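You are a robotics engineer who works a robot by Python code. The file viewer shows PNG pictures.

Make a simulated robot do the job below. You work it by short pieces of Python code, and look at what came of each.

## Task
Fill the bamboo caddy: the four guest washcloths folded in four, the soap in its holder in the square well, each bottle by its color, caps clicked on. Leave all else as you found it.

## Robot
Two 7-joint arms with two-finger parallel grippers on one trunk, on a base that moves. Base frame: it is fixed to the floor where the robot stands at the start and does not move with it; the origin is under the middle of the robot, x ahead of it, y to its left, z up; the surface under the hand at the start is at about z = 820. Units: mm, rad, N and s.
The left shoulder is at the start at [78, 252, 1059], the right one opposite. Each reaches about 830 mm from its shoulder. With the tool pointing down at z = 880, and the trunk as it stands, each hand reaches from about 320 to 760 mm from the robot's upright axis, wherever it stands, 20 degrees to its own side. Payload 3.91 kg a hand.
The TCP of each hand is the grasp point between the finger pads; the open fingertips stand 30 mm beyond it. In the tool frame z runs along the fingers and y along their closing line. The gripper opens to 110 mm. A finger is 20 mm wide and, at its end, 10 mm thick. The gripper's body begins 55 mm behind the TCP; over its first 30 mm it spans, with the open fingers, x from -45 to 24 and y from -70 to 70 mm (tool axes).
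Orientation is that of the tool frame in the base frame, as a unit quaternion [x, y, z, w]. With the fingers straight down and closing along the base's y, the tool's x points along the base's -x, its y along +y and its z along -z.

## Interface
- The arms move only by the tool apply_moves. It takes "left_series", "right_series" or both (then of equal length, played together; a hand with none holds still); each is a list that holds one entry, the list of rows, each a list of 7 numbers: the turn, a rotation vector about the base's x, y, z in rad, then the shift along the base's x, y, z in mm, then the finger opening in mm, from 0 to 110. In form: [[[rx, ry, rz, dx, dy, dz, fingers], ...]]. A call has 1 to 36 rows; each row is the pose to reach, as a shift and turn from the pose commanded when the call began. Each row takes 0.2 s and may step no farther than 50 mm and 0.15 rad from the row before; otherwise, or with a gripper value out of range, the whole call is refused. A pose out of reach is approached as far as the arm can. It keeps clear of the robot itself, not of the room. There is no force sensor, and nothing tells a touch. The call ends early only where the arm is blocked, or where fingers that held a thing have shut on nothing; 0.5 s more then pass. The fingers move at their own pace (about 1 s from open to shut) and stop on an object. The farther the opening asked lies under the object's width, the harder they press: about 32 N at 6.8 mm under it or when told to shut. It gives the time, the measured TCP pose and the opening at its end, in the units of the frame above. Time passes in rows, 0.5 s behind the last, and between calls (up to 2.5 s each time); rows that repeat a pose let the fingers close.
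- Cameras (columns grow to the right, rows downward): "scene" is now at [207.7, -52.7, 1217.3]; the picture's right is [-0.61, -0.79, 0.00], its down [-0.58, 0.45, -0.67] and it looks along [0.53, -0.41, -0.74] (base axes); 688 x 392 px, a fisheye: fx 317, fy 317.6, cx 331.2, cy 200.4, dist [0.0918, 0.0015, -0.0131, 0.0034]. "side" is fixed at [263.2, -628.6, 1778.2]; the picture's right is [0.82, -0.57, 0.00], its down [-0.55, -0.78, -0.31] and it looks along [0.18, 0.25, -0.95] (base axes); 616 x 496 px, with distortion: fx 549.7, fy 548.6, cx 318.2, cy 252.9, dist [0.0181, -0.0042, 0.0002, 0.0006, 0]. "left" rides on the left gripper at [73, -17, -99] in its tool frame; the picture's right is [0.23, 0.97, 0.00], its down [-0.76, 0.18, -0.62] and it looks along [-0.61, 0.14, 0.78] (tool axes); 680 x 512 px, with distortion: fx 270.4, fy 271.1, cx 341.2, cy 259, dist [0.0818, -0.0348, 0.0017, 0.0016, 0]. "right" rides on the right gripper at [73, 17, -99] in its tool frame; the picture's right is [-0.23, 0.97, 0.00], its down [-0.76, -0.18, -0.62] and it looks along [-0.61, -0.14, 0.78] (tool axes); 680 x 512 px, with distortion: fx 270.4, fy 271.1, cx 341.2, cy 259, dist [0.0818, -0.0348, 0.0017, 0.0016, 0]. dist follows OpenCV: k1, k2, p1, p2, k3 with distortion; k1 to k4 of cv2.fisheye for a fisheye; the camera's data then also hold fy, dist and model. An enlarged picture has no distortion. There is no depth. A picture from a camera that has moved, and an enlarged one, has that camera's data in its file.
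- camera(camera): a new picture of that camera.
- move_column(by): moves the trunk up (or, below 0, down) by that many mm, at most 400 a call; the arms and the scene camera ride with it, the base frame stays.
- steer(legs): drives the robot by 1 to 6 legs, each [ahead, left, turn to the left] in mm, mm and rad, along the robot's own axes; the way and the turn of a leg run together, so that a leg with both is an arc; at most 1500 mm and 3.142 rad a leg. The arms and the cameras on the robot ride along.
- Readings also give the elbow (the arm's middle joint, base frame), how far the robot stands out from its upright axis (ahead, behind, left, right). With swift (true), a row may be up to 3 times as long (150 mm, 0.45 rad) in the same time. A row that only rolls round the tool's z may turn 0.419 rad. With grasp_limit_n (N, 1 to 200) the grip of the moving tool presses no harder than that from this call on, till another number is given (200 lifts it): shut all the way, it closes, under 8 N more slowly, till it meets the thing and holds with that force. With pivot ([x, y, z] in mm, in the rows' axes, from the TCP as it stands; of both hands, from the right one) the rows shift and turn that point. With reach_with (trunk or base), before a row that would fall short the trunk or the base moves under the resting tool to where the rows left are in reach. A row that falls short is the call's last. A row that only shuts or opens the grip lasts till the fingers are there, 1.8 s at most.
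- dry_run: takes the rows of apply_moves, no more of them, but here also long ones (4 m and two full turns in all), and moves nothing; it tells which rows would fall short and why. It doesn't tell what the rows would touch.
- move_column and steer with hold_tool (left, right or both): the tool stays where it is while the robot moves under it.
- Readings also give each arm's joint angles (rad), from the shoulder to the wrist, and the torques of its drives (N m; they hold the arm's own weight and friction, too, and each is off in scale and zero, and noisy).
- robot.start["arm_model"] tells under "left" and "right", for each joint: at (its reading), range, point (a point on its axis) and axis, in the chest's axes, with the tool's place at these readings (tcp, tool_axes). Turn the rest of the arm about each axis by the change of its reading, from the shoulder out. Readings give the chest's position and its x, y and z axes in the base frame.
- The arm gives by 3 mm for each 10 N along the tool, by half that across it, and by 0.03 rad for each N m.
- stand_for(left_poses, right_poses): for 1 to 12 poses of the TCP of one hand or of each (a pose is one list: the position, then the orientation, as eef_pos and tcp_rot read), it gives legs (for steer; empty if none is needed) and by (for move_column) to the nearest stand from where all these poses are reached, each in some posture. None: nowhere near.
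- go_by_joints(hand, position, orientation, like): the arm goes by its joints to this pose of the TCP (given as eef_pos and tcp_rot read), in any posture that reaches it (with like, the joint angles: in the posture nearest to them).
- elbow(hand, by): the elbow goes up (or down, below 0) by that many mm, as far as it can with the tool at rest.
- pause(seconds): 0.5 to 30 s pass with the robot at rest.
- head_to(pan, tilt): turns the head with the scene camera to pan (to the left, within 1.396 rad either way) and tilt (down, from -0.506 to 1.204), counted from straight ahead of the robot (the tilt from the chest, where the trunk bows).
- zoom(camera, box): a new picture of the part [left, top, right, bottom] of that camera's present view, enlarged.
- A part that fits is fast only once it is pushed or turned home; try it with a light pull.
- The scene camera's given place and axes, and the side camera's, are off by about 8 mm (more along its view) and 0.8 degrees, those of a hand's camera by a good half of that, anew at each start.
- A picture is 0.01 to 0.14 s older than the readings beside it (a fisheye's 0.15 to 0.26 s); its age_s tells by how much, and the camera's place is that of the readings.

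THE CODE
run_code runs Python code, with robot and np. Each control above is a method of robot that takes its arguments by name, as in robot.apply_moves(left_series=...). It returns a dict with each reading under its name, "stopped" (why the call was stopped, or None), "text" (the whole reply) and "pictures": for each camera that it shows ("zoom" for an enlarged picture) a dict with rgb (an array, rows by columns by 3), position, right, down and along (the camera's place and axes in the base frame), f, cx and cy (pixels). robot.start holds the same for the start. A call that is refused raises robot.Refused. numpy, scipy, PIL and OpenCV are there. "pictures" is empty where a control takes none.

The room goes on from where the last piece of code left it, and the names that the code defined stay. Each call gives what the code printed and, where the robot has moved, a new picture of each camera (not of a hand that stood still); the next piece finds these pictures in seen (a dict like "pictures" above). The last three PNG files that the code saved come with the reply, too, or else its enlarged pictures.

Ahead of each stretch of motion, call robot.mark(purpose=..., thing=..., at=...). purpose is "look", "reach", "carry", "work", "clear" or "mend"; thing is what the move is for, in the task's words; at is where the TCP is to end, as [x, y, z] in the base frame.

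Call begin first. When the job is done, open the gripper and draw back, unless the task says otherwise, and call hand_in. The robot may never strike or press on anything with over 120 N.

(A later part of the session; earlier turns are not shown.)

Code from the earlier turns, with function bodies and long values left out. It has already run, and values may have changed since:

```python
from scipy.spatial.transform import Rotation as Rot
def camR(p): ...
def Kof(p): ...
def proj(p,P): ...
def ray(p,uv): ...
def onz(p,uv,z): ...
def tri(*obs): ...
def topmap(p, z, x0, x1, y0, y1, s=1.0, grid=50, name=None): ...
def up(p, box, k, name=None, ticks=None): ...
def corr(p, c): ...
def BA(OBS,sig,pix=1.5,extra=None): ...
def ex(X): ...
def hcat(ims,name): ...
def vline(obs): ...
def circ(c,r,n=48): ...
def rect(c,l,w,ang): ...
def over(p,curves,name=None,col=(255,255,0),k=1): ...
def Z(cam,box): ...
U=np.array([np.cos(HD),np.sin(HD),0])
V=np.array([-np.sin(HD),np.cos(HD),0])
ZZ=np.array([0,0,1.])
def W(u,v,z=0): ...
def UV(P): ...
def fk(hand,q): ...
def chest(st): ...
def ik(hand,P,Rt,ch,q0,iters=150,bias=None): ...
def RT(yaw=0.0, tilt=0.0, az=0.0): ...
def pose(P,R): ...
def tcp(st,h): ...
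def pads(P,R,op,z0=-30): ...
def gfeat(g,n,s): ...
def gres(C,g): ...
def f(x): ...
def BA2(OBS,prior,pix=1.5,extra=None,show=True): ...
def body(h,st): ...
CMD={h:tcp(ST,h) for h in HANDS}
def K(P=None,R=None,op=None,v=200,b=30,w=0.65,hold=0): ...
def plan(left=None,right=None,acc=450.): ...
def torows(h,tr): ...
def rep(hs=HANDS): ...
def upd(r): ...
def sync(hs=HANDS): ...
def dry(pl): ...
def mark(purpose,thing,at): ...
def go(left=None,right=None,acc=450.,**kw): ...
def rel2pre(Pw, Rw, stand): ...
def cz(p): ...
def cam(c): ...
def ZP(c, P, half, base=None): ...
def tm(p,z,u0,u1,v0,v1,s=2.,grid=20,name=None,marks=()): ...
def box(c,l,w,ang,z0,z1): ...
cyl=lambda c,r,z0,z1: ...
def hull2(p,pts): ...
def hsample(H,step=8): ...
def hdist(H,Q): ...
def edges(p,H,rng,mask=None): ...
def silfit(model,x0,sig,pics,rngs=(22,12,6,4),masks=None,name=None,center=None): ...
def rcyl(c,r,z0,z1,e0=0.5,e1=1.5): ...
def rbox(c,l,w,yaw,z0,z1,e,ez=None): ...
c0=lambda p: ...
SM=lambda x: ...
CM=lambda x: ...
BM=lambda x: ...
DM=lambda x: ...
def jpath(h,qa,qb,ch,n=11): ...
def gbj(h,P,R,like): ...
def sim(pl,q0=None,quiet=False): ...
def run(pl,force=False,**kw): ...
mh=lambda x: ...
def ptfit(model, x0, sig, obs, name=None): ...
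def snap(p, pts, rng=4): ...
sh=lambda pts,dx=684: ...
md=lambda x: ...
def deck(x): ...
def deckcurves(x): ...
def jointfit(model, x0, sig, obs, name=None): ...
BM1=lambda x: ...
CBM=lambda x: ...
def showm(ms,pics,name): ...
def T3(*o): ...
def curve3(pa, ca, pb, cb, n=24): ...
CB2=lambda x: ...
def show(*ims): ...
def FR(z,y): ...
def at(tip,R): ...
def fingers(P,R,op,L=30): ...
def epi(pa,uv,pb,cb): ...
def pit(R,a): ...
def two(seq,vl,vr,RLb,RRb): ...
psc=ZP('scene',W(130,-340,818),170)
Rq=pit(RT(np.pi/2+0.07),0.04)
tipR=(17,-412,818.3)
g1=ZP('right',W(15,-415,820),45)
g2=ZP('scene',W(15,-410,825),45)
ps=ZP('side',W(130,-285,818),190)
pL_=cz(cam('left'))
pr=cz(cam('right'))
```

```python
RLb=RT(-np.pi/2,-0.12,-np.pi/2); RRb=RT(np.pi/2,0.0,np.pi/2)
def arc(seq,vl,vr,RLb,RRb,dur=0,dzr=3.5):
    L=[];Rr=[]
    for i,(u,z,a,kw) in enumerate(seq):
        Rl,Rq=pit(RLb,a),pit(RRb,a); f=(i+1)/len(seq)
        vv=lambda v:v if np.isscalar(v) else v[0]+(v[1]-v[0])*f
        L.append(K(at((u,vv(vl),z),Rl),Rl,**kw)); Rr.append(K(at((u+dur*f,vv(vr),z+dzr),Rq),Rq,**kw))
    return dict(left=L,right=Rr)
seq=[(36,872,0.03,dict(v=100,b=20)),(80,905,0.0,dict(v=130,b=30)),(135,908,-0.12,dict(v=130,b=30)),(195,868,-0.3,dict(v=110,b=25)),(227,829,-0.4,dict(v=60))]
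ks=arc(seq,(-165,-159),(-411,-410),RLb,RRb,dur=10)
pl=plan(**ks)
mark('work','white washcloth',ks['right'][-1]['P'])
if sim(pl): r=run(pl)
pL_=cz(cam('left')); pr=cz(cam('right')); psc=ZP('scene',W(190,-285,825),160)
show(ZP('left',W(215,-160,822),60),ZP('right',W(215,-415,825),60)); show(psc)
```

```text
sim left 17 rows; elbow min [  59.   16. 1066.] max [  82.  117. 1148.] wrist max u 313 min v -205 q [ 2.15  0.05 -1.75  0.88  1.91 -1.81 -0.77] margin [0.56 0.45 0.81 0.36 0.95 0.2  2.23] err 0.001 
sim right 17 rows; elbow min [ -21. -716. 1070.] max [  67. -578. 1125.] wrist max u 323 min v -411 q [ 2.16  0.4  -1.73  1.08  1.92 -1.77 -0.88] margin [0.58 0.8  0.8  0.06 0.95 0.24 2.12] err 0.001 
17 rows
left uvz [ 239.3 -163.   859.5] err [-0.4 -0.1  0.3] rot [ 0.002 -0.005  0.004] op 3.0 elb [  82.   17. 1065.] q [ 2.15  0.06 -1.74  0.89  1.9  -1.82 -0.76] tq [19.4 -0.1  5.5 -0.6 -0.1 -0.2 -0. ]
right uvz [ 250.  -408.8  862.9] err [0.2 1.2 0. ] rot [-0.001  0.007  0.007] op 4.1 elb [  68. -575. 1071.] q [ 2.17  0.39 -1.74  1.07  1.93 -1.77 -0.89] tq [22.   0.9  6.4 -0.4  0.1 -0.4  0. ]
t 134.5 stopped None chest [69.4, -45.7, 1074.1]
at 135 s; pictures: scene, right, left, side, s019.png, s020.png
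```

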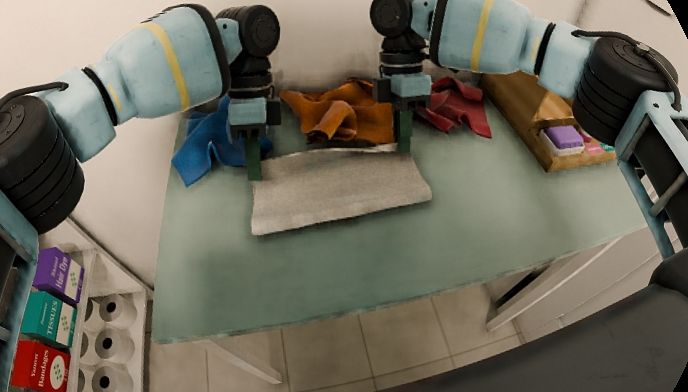

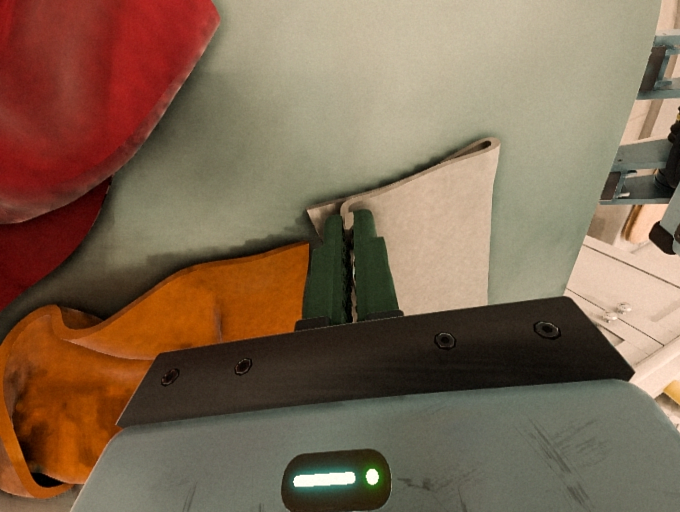

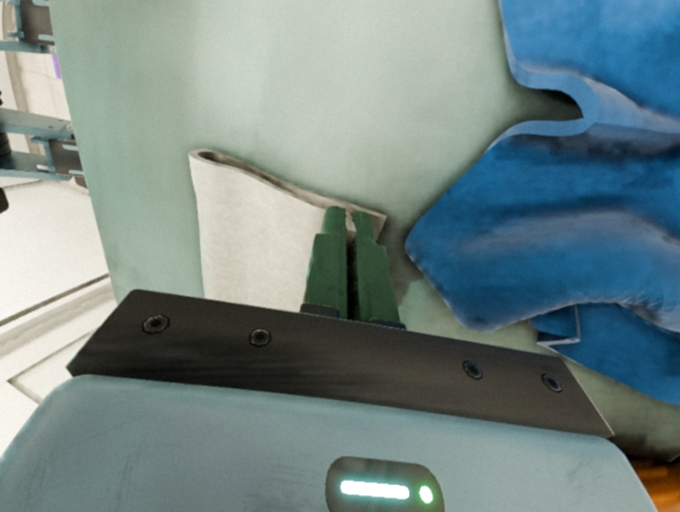

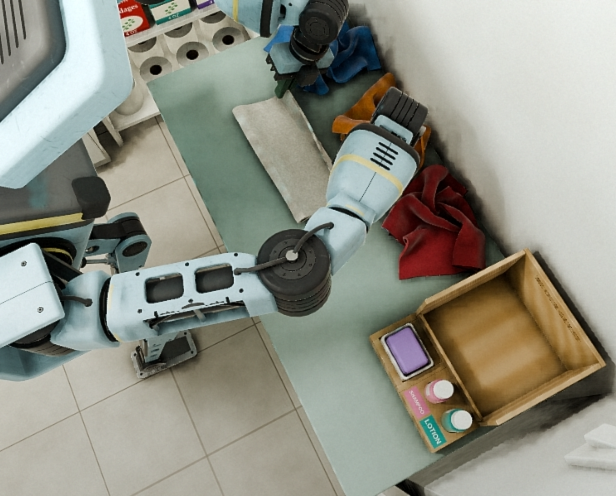

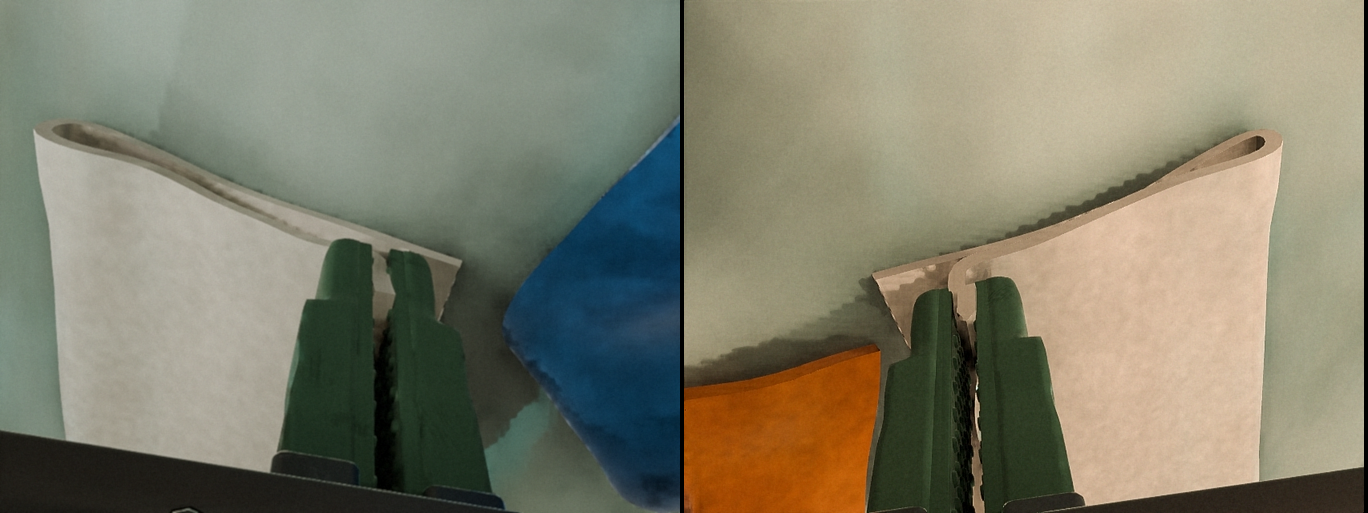

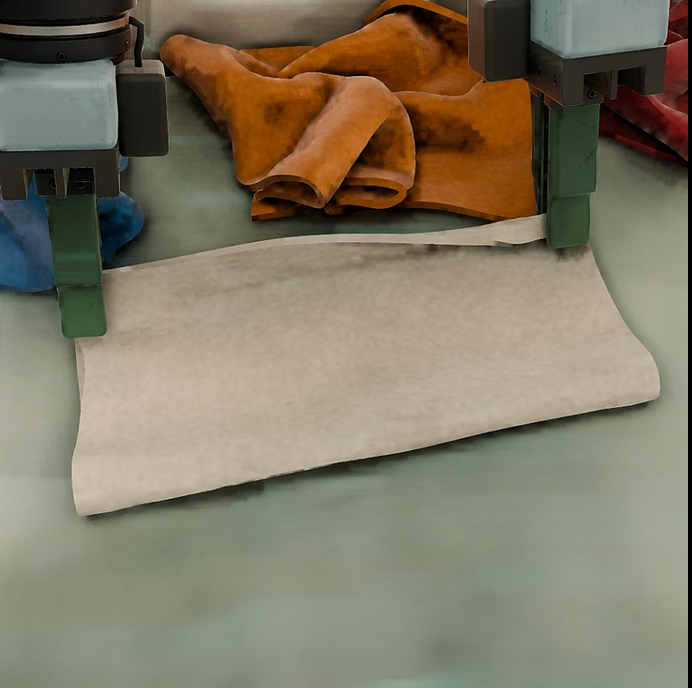

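```python
(PL,RL0),(PR,RR0)=CMD['left'],CMD['right']
mark('clear','white washcloth',at((188,-405,860),RT(0)))
pl=plan(left=[K(PL+ZZ*4,op=22,v=30,b=0,hold=1),K(PL+ZZ*45+U*4,v=100,b=20),K(at((215,-45,900),RT(-1.2)),RT(-1.2),op=43,b=10),K()],
        right=[K(PR+ZZ*4,op=22,v=30,b=0,hold=1),K(PR+ZZ*45+U*4,v=100,b=20),K(at((190,-405,872),RT(0)),RT(0),op=52,w=0.72,b=10),K(at((188,-405,860),RT(0)),v=40)])
if sim(pl): r=run(pl)
pr=cz(cam('right')); psc=ZP('scene',W(190,-285,825),160)
show(tm(psc,824,100,280,-450,-130,2.2),tm(pr,826,100,280,-450,-300,2.2)); show(ZP('right',W(185,-410,825),80),psc)
```

```text
sim left 18 rows; elbow min [  28.   16. 1067.] max [  82.  200. 1123.] wrist max u 315 min v -185 q [ 2.36  0.63 -1.71  1.66  1.75 -1.55 -0.19] margin [0.61 0.46 0.83 0.84 0.93 0.14 2.24] err 0.001 
sim right 18 rows; elbow min [  20. -659. 1073.] max [  67. -577. 1137.] wrist max u 326 min v -423 q [ 2.42  0.66 -1.89  1.8   1.76 -1.39  1.08] margin [0.54 0.79 0.68 0.71 0.89 0.19 1.92] err 0.001 
18 rows
left uvz [215.2 -45.2 933.5] err [ 0.2 -0.2  0.5] rot [-0.006 -0.001 -0.003] op 42.9 elb [  27.  200. 1128.] q [ 2.38  0.63 -1.73  1.66  1.76 -1.53 -0.19] tq [16.8 -1.4  7.9 -1.2  0.  -0.  -0. ]
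right uvz [ 188.2 -404.6  893.1] err [0.2 0.4 0.1] rot [ 0.004 -0.     0.005] op 52.7 elb [  20. -661. 1129.] q [ 2.4   0.67 -1.87  1.8   1.75 -1.4   1.08] tq [17.7 -1.2  7.8 -1.2  0.   0.  -0. ]
t 138.8 stopped None chest [69.4, -45.6, 1074.9]
at 139 s; pictures: scene, right, left, side, s021.png, s022.png
```

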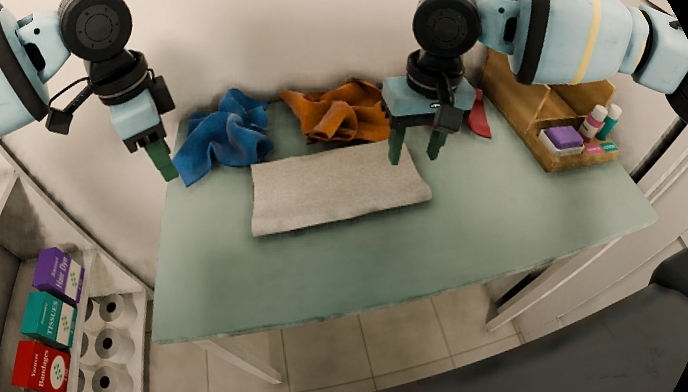

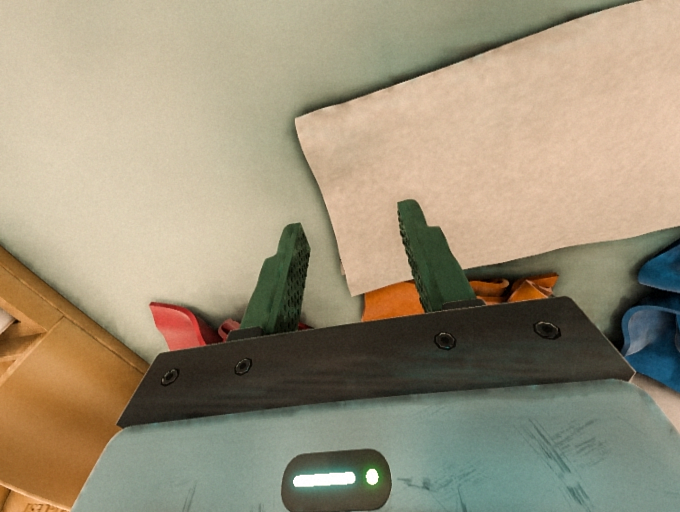

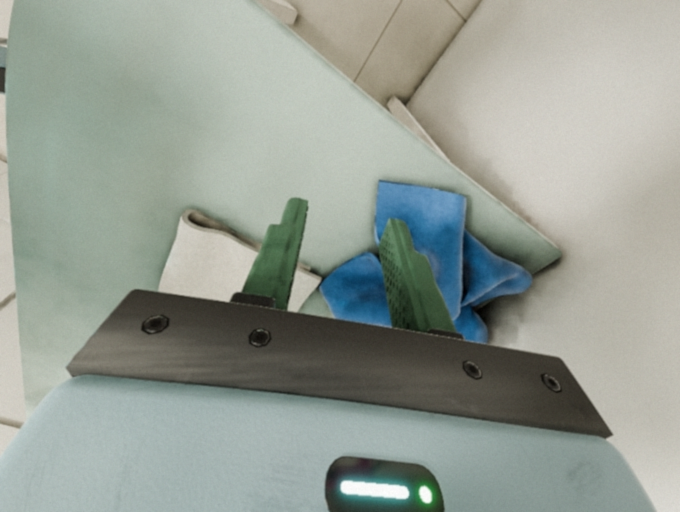

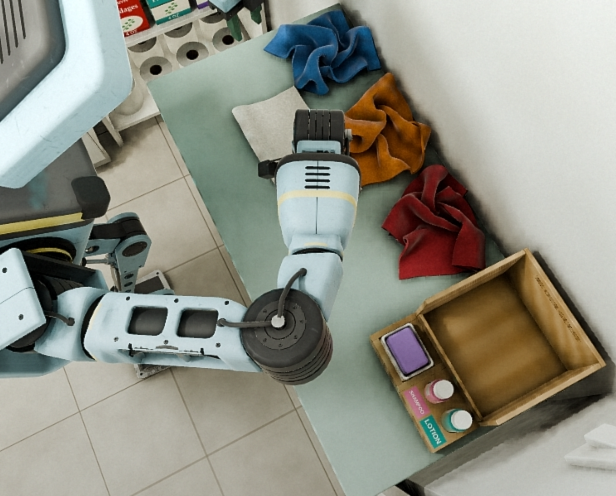

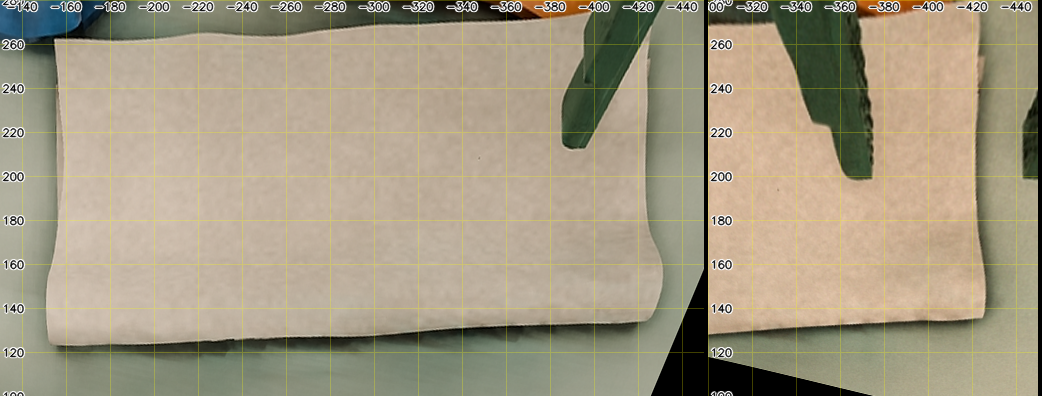

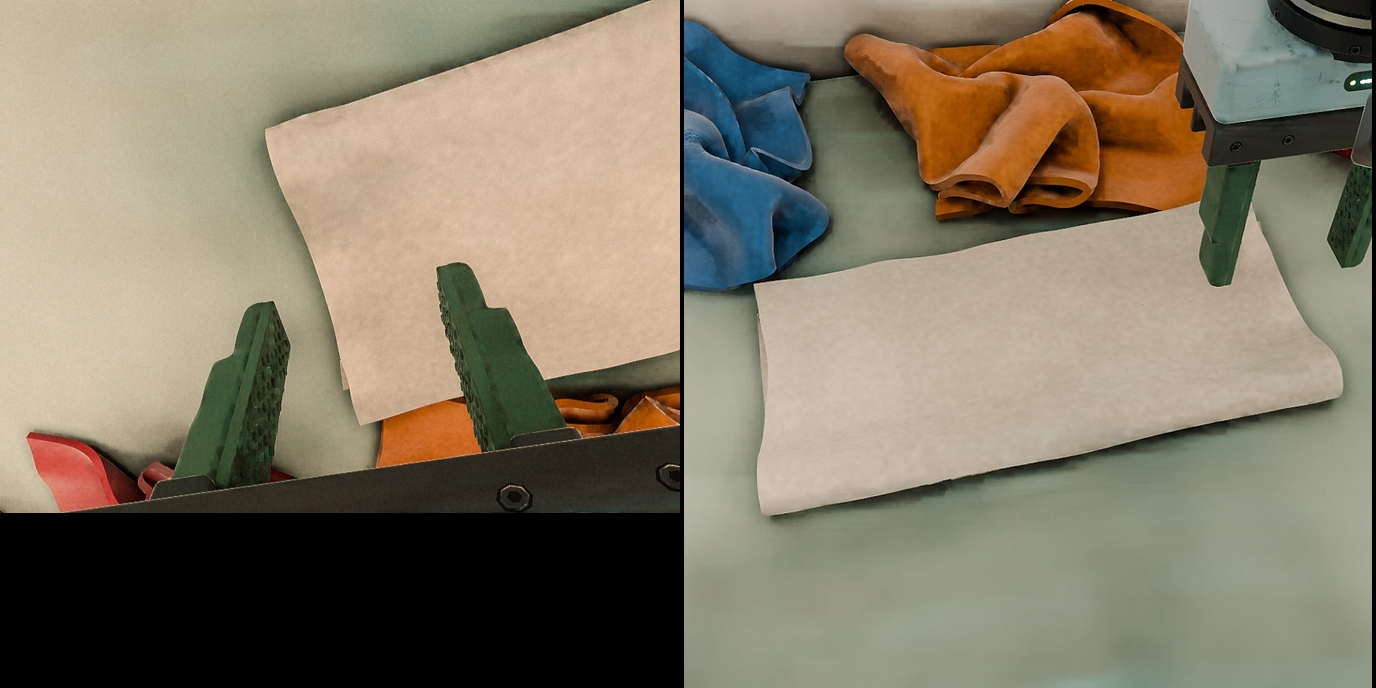

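```python
TC={'left':813.7,'right':817.3}   # tip height at table contact, in each arm's own reckoning
def lean(R,a,d): return Rot.from_rotvec(np.cross(d[0]*U+d[1]*V,ZZ)*a).as_matrix()@R
def scoop(h,edge,d,Rb,g0=48,th=6.,pre=1.8,gap=4.,z0=None,amax=0.35,gs=None):
    # edge: (u,v) on the cloth's edge; d: unit inward direction; the inner finger stays put, the outer one sweeps in along the table
    d=np.array(d,float); d/=np.linalg.norm(d); inner=np.array(edge,float)+d*(g0-gap); z0=TC[h] if z0 is None else z0; out=[]
    for g in (gs or [g0,g0-8,g0-16,g0-23,g0-29,13]):
        a=min(amax,np.arcsin(min(1,th/g))); R=lean(Rb,a,d); c=inner-d*g/2*np.cos(a)
        out.append((at((c[0],c[1],z0+th-g/2*np.sin(a)-pre),R),R,g))
    return out
sc=scoop('right',(200,-422.5),(0.03,1),RT(-0.03))
mark('reach','white washcloth',sc[0][0])
r=go(right=[K(sc[0][0]+ZZ*14,sc[0][1],op=48,v=100,b=6),K(sc[0][0],v=35)])
g1=ZP('right',W(195,-410,825),50); g2=ZP('scene',W(195,-405,825),50)
r=run({'right':sc[1:]+[(sc[-1][0],sc[-1][1],0.)]})
show(g1,g2); show(ZP('right',W(195,-395,825),60),ZP('scene',W(195,-395,825),70))
```

```text
5 rows
right uvz [ 200.7 -406.1  854.6] err [0.2 0.3 3.4] rot [-0.001 -0.002  0.004] op 48.6 elb [  18. -672. 1103.] q [ 2.3   0.71 -1.87  1.76  1.73 -1.25  1.03] tq [14.5 -1.1  5.6 -0.9 -0.2  0.3  0. ]
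t 140.1 stopped None chest [68.5, -45.3, 1076.1]
6 rows
right uvz [ 201.  -397.5  853.6] err [ 0.2 -1.6  3.3] rot [ 0.001 -0.002  0.006] op 8.6 elb [   2. -694. 1081.] q [ 2.22  0.8  -1.78  1.77  1.81 -1.12  0.92] tq [14.1 -2.8  6.5  1.2  0.6  1.   0. ]
t 146.2 stopped None chest [68.6, -45.8, 1076.0]
at 146 s; pictures: scene, right, side, s023.png, s024.png
```

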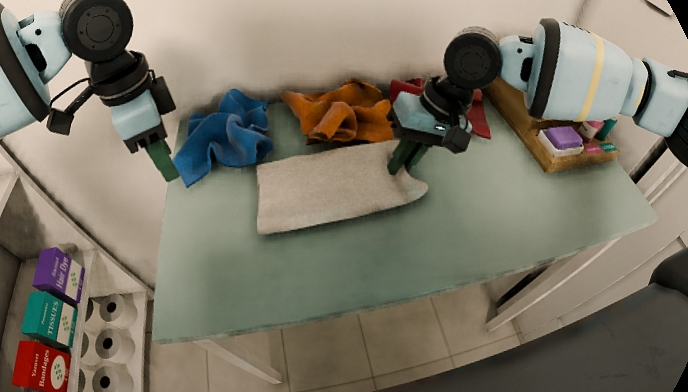

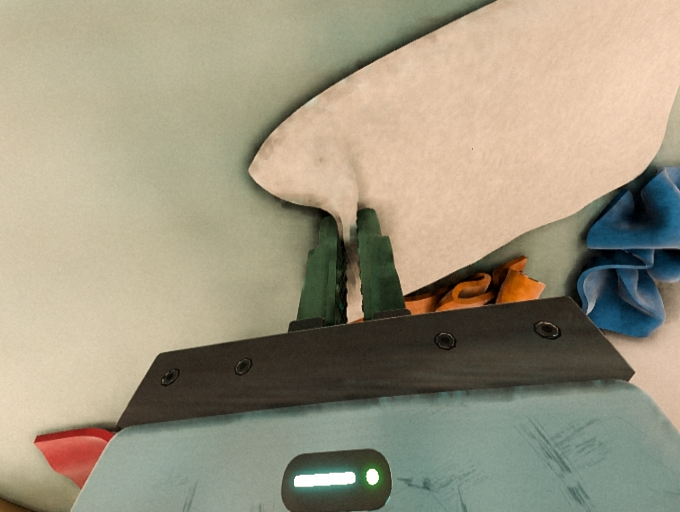

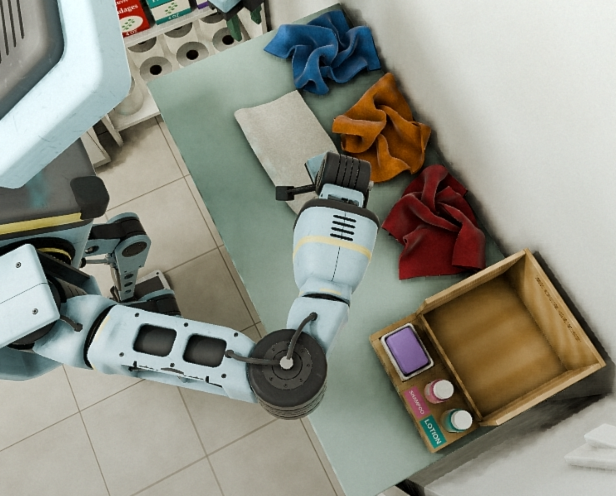

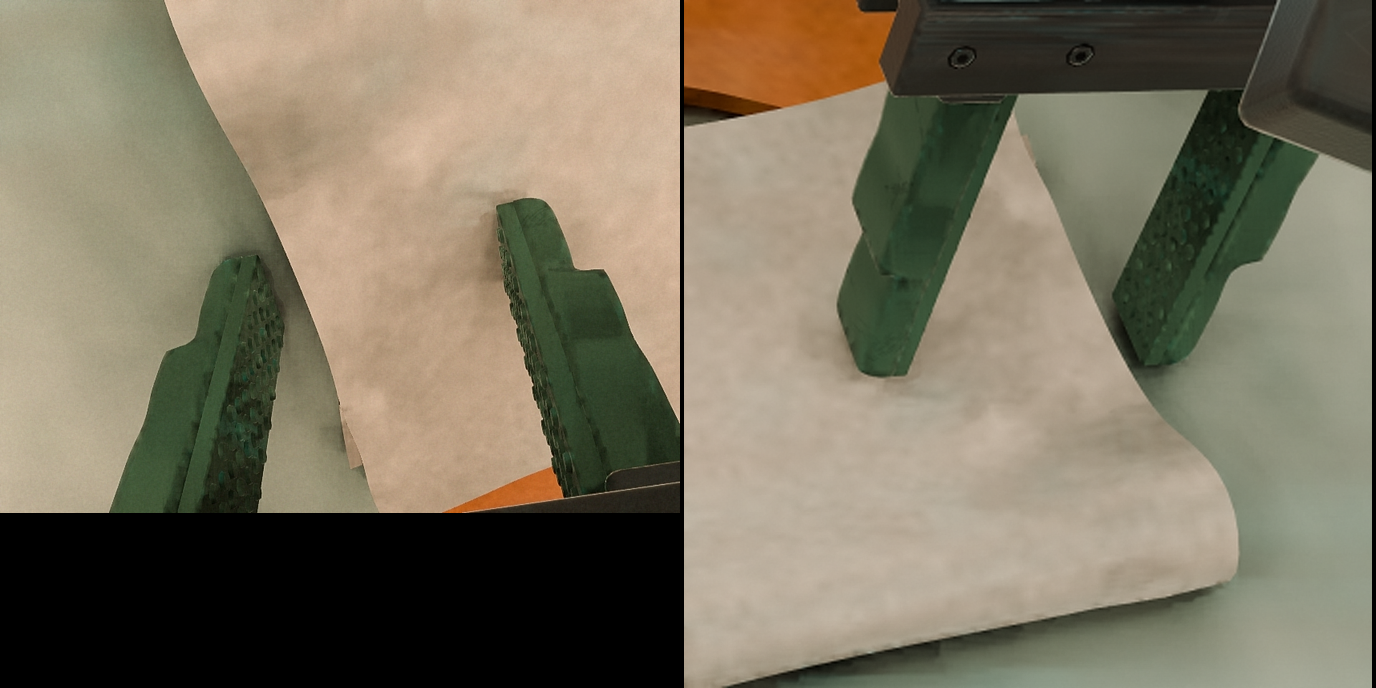

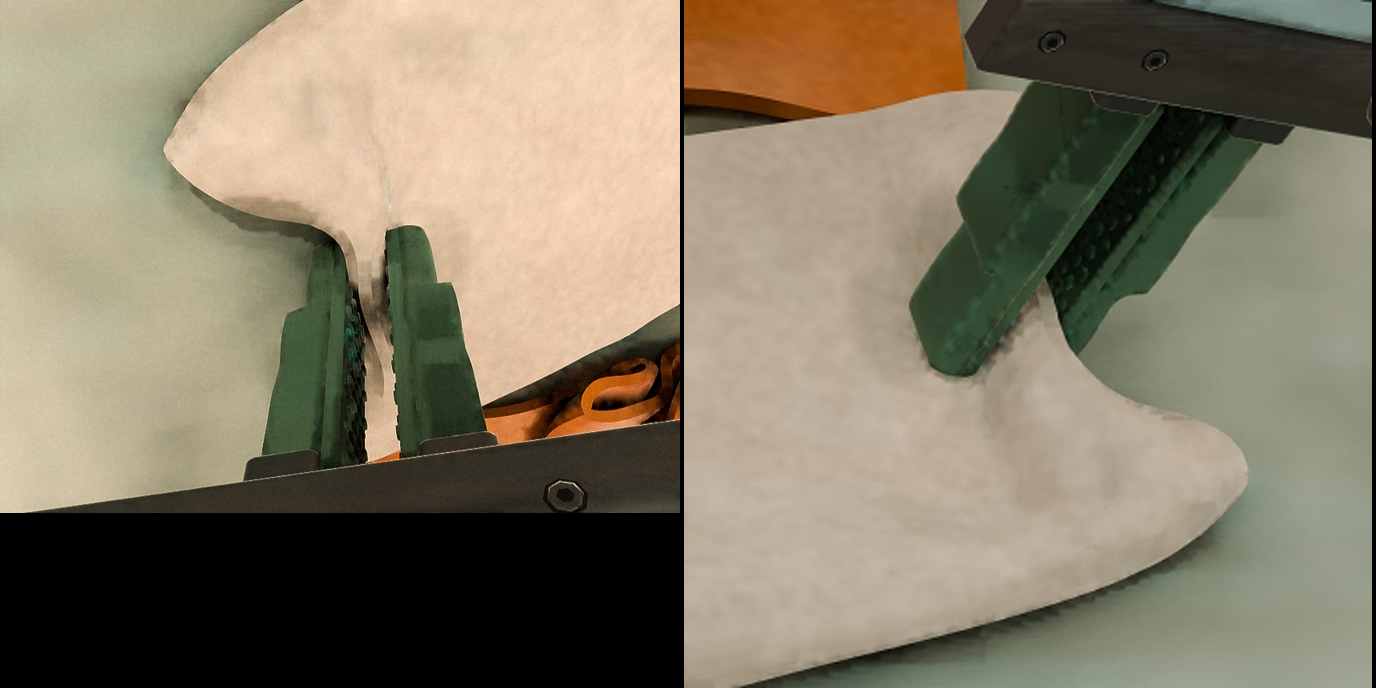

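```python
ps=ZP('side',W(190,-260,820),130); m=tm(ps,821,100,290,-330,-130,2.5); 
psc=ZP('scene',W(190,-220,825),110); show(m,tm(psc,823,100,290,-330,-130,2.5))
def fold1(h,A,B,Rb,z1,H=92,a0=0.3,a1=-0.4):
    A=np.array(A,float);B=np.array(B,float); d=(B-A)/np.linalg.norm(B-A); ks=[]
    for f,z,a,kw in ((0.07,TC[h]+52,a0,dict(v=100,b=20)),(0.28,TC[h]+H-4,a0*.5,dict(v=130,b=30)),(0.56,TC[h]+H,-0.1,dict(v=130,b=30)),(0.86,TC[h]+58,a1*.8,dict(v=110,b=25)),(1,z1,a1,dict(v=55))):
        R=lean(Rb,a,d); c=A+(B-A)*f; ks.append(K(at((c[0],c[1],z),R),R,**kw))
    return ks
```

```text
at 146 s; pictures: s025.png
```

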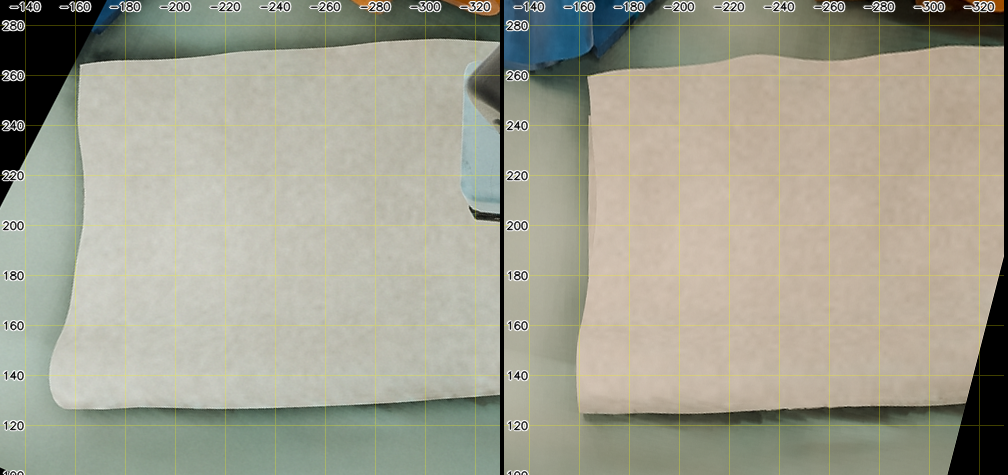

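```python
ks=fold1('right',(200,-386),(191,-199),RT(0.0),840)
mark('work','white washcloth',ks[-1]['P'])
pl=plan(right=ks,left=[K(),K(CMD['left'][0]+V*25),K(CMD['left'][0]+V*65),K(CMD['left'][0]+V*85),K()])
if sim(pl): r=run(pl)
show(ZP('right',W(195,-215,830),90),ZP('scene',W(195,-225,830),105))
```

```text
sim left 16 rows; elbow min [ -11.  199. 1123.] max [  26.  250. 1129.] wrist max u 215 min v -45 q [ 2.38  0.82 -1.75  1.68  1.74 -1.56 -0.35] margin [0.58 1.03 0.81 0.83 1.1  0.45 2.65] err 0.001 
sim right 16 rows; elbow min [   4. -691. 1085.] max [  69. -385. 1163.] wrist max u 201 min v -455 q [ 2.34 -0.2  -1.96  1.14  1.81 -1.66  1.26] margin [0.51 0.2  0.61 0.75 1.   0.35 1.74] err 0.001 
16 rows
left uvz [215.8  40.  932.6] err [ 0.8 -0.  -0.4] rot [-0.004  0.001 -0.003] op 42.9 elb [ -10.  251. 1121.] q [ 2.38  0.82 -1.75  1.69  1.74 -1.56 -0.36] tq [16.1 -2.   8.1 -0.6 -0.   0.1 -0. ]
right uvz [ 190.5 -186.   870.2] err [ 0.1  0.2 -0.2] rot [0.01  0.004 0.001] op 7.8 elb [  65. -386. 1123.] q [ 2.35 -0.19 -1.96  1.15  1.82 -1.65  1.25] tq [19.3  2.3  5.7 -2.  -0.2 -0.2 -0. ]
t 149.8 stopped None chest [69.3, -45.3, 1076.1]
at 150 s; pictures: scene, right, left, side, s026.png
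```

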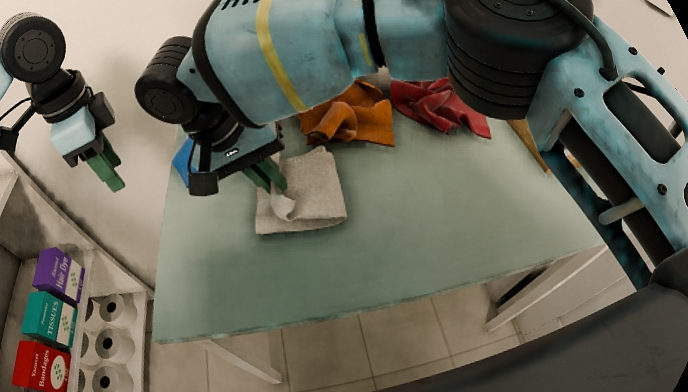

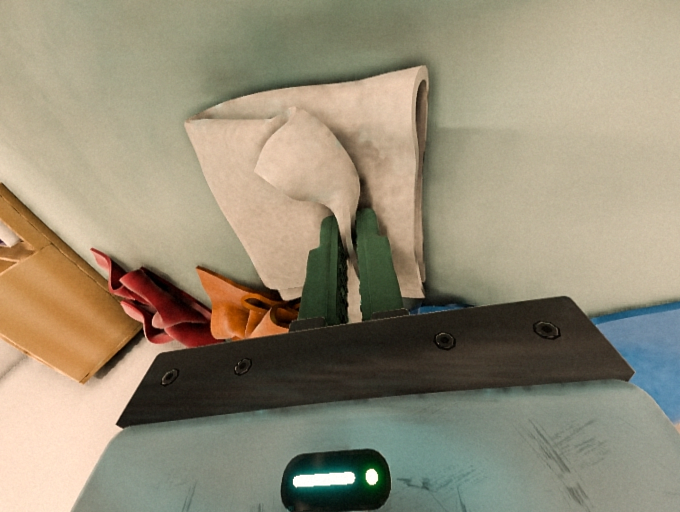

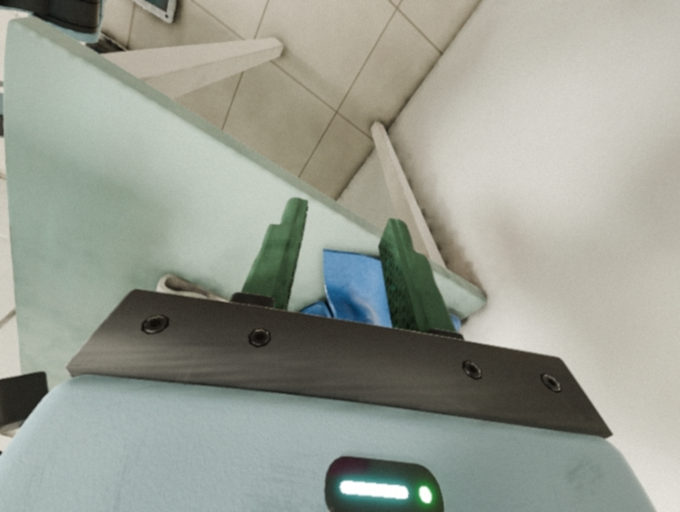

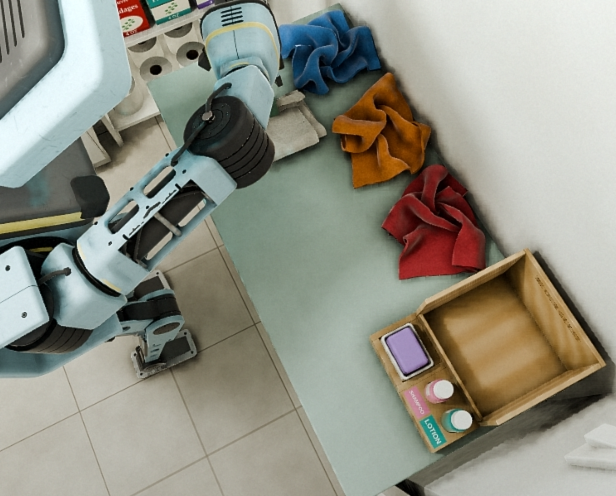

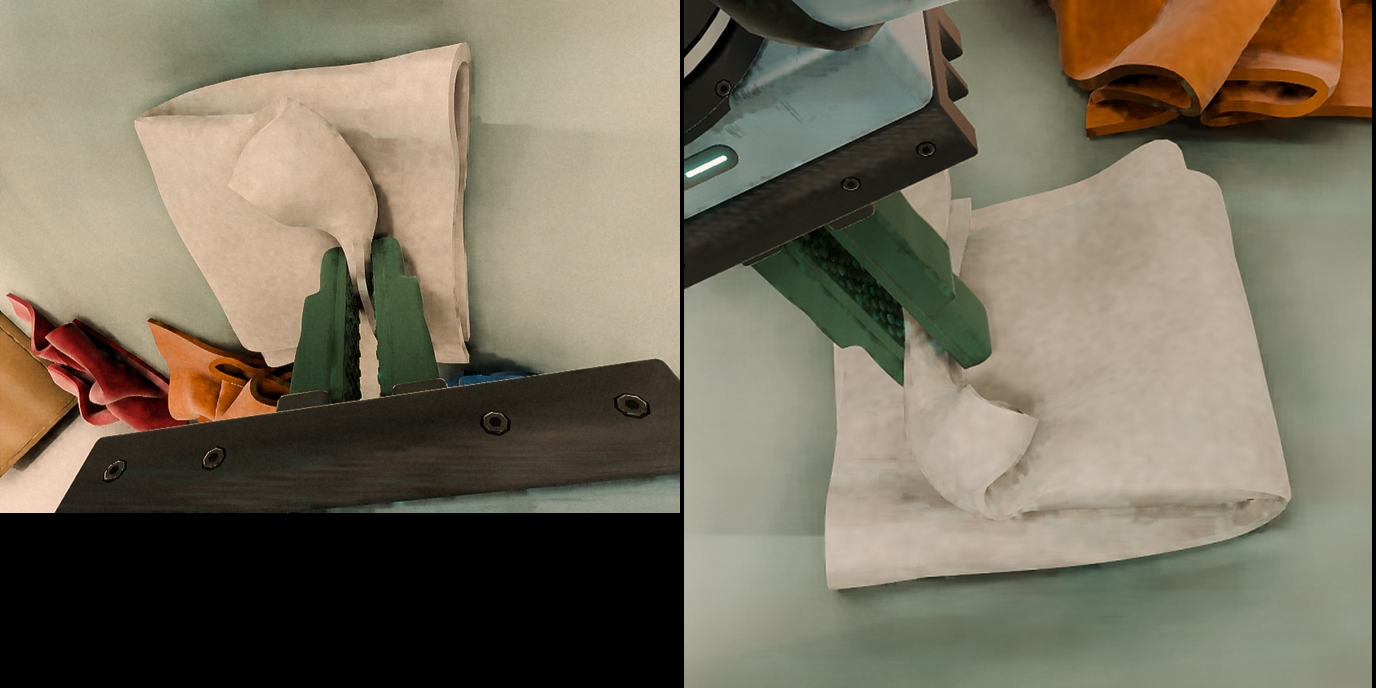

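```python
PR,RR0=CMD['right']
mark('clear','white washcloth',at((195,-275,885),RT(0)))
pl=plan(right=[K(PR+ZZ*5+V*4,op=30,v=30,b=0,hold=1),K(PR+ZZ*55+V*8,v=100,b=20),K(at((195,-280,895),RT(0)),RT(0),op=60,b=10),K(at((195,-285,885),RT(0)),v=40)])
if sim(pl): r=run(pl)
show(ZP('right',W(195,-240,830),100),ZP('scene',W(195,-235,830),105))
```

```text
sim right 11 rows; elbow min [  59. -560. 1124.] max [  68. -381. 1160.] wrist max u 194 min v -284 q [ 2.41  0.34 -1.82  1.61  1.84 -1.41  1.21] margin [0.52 0.19 0.6  0.91 1.   0.3  1.74] err 0.001 
11 rows
right uvz [ 195.  -284.5  918.6] err [-0.   0.5  0.6] rot [ 0.006 -0.004  0.007] op 60.5 elb [  63. -564. 1135.] q [ 2.37  0.35 -1.76  1.61  1.79 -1.46  1.22] tq [19.2  0.2  7.5 -1.6  0.1 -0.1  0. ]
t 152.5 stopped None chest [69.3, -45.3, 1074.8]
at 153 s; pictures: scene, right, side, s027.png
```

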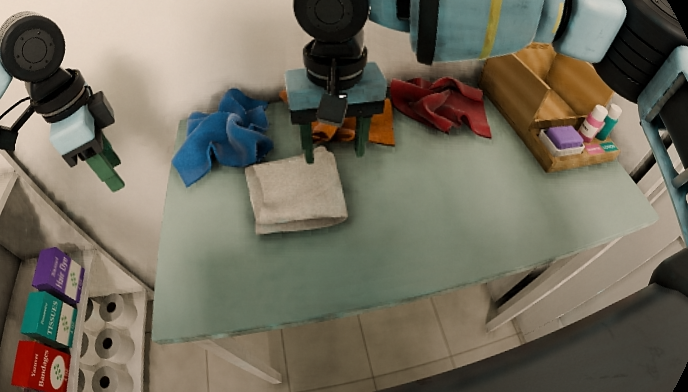

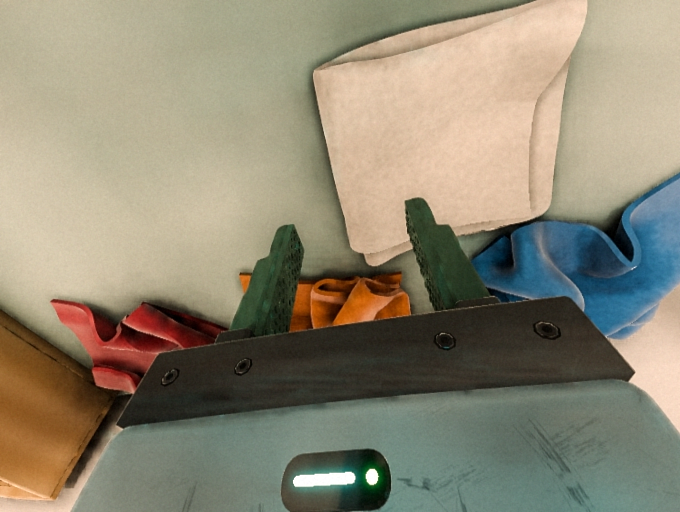

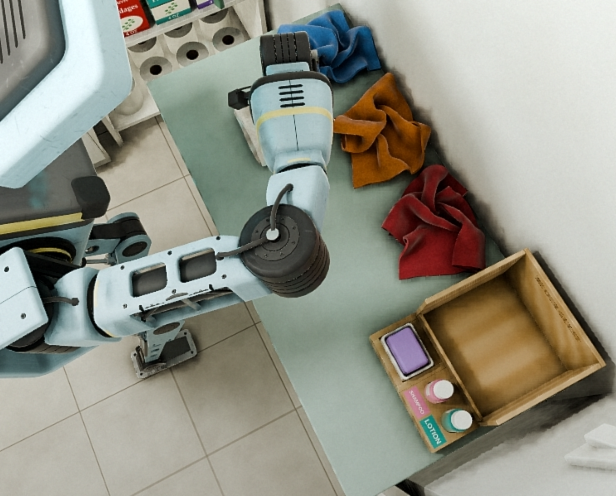

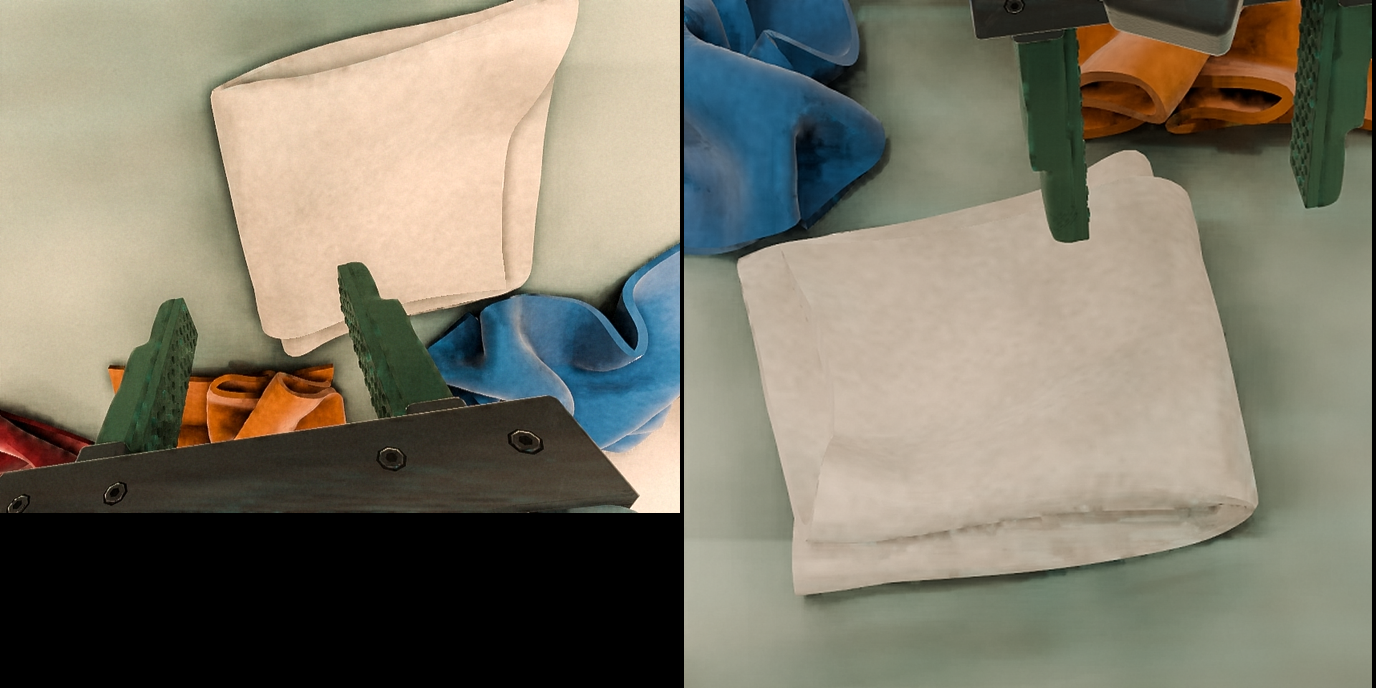

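```python
pr=cz(cam('right')); psc=ZP('scene',W(195,-235,830),115)
show(tm(psc,832,100,300,-330,-130,3),tm(pr,836,100,300,-330,-130,3))
pk=ZP('side',W(340,-775,870),150); show(tm(pk,825,220,480,-910,-650,2.5),tm(pk,936,220,480,-910,-650,2.5))
print(T3((psc,(0,0)),(pr,(0,0))) if False else '')
```

```text
at 153 s; pictures: s028.png, s029.png
```

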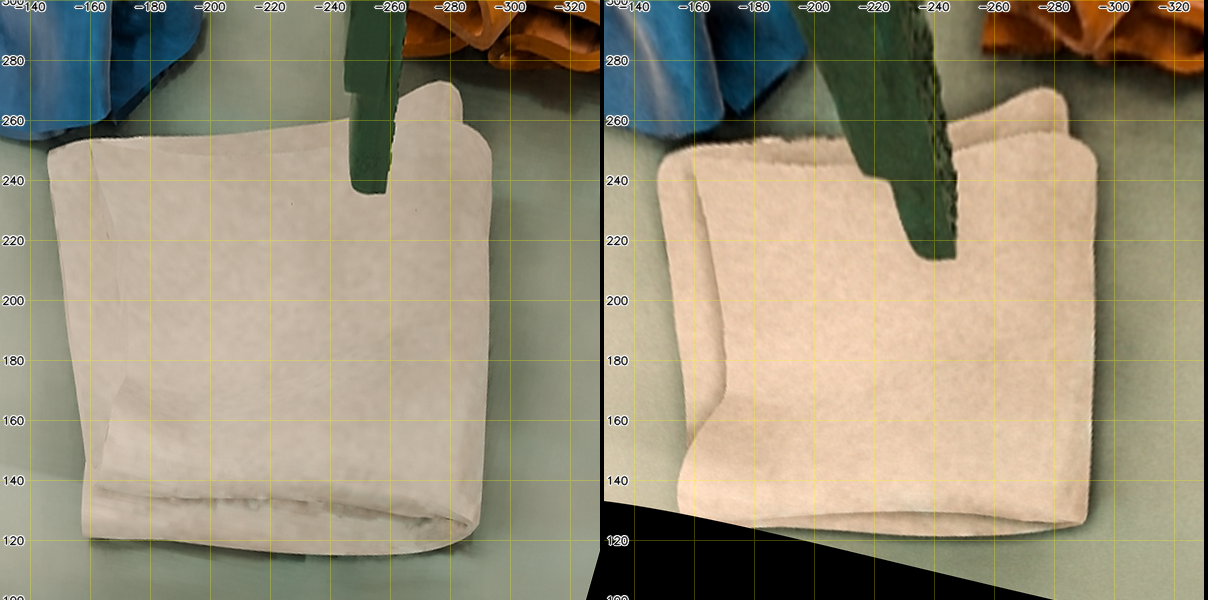

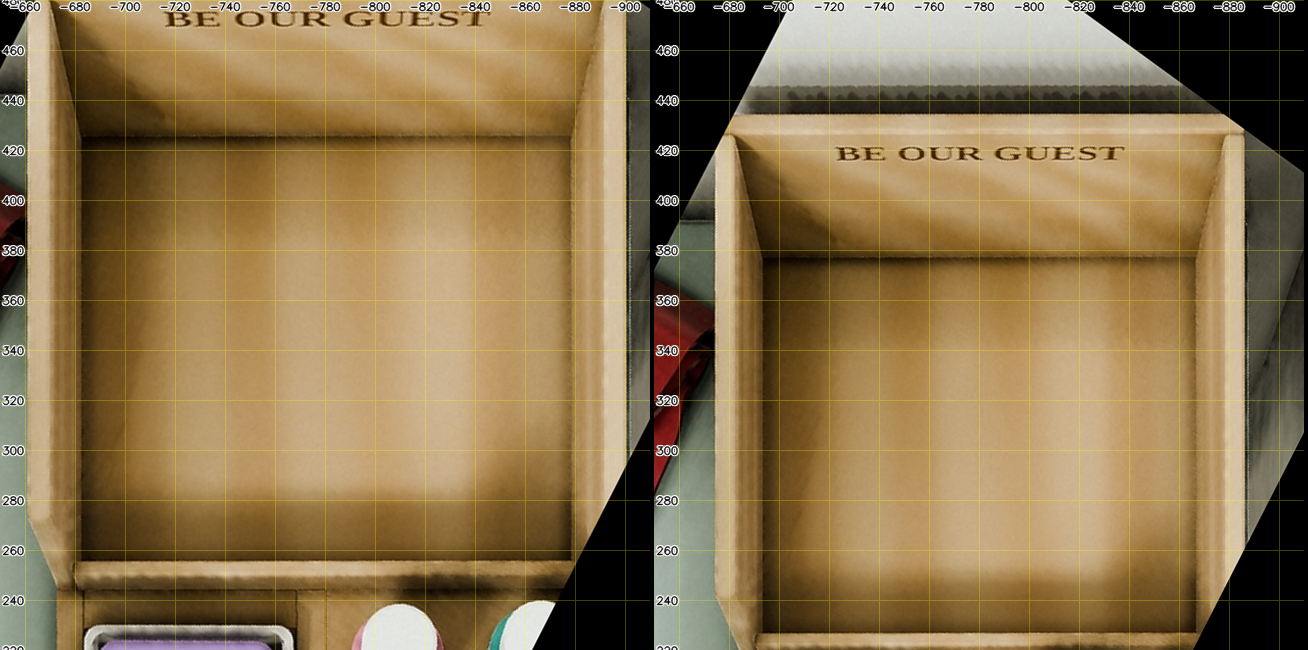

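```python
sc=scoop('right',(192,-293.5),(0,1),RT(0),g0=56,th=13,pre=1.0,amax=0.45,gs=[56,43,31,22])
mark('reach','white washcloth',sc[0][0])
r=go(right=[K(sc[0][0]+ZZ*22,sc[0][1],op=56,v=110,b=8),K(sc[0][0],v=40)])
r=run({'right':sc[1:]+[(sc[-1][0],sc[-1][1],0.)]})
show(ZP('right',W(192,-260,830),80),ZP('scene',W(195,-245,830),100))
```

```text
7 rows
right uvz [ 192.2 -276.1  858.6] err [0.2 0.3 3.7] rot [ 0.001 -0.001  0.006] op 57.5 elb [  61. -596. 1085.] q [ 2.21  0.45 -1.74  1.68  1.71 -1.21  1.19] tq [15.7 -0.5  5.2 -0.2  0.1  0.2  0.1]
t 154.3 stopped None chest [68.6, -45.4, 1075.6]
4 rows
right uvz [ 192.5 -264.9  857.7] err [0.5 0.8 3.5] rot [ 0.007 -0.002  0.007] op 14.0 elb [  50. -621. 1058.] q [ 2.12  0.53 -1.66  1.72  1.74 -1.06  1.12] tq [16.4 -0.2  6.1 -0.  -0.   0.  -0. ]
t 156.4 stopped None chest [68.9, -45.4, 1075.5]
at 156 s; pictures: scene, right, side, s030.png
```

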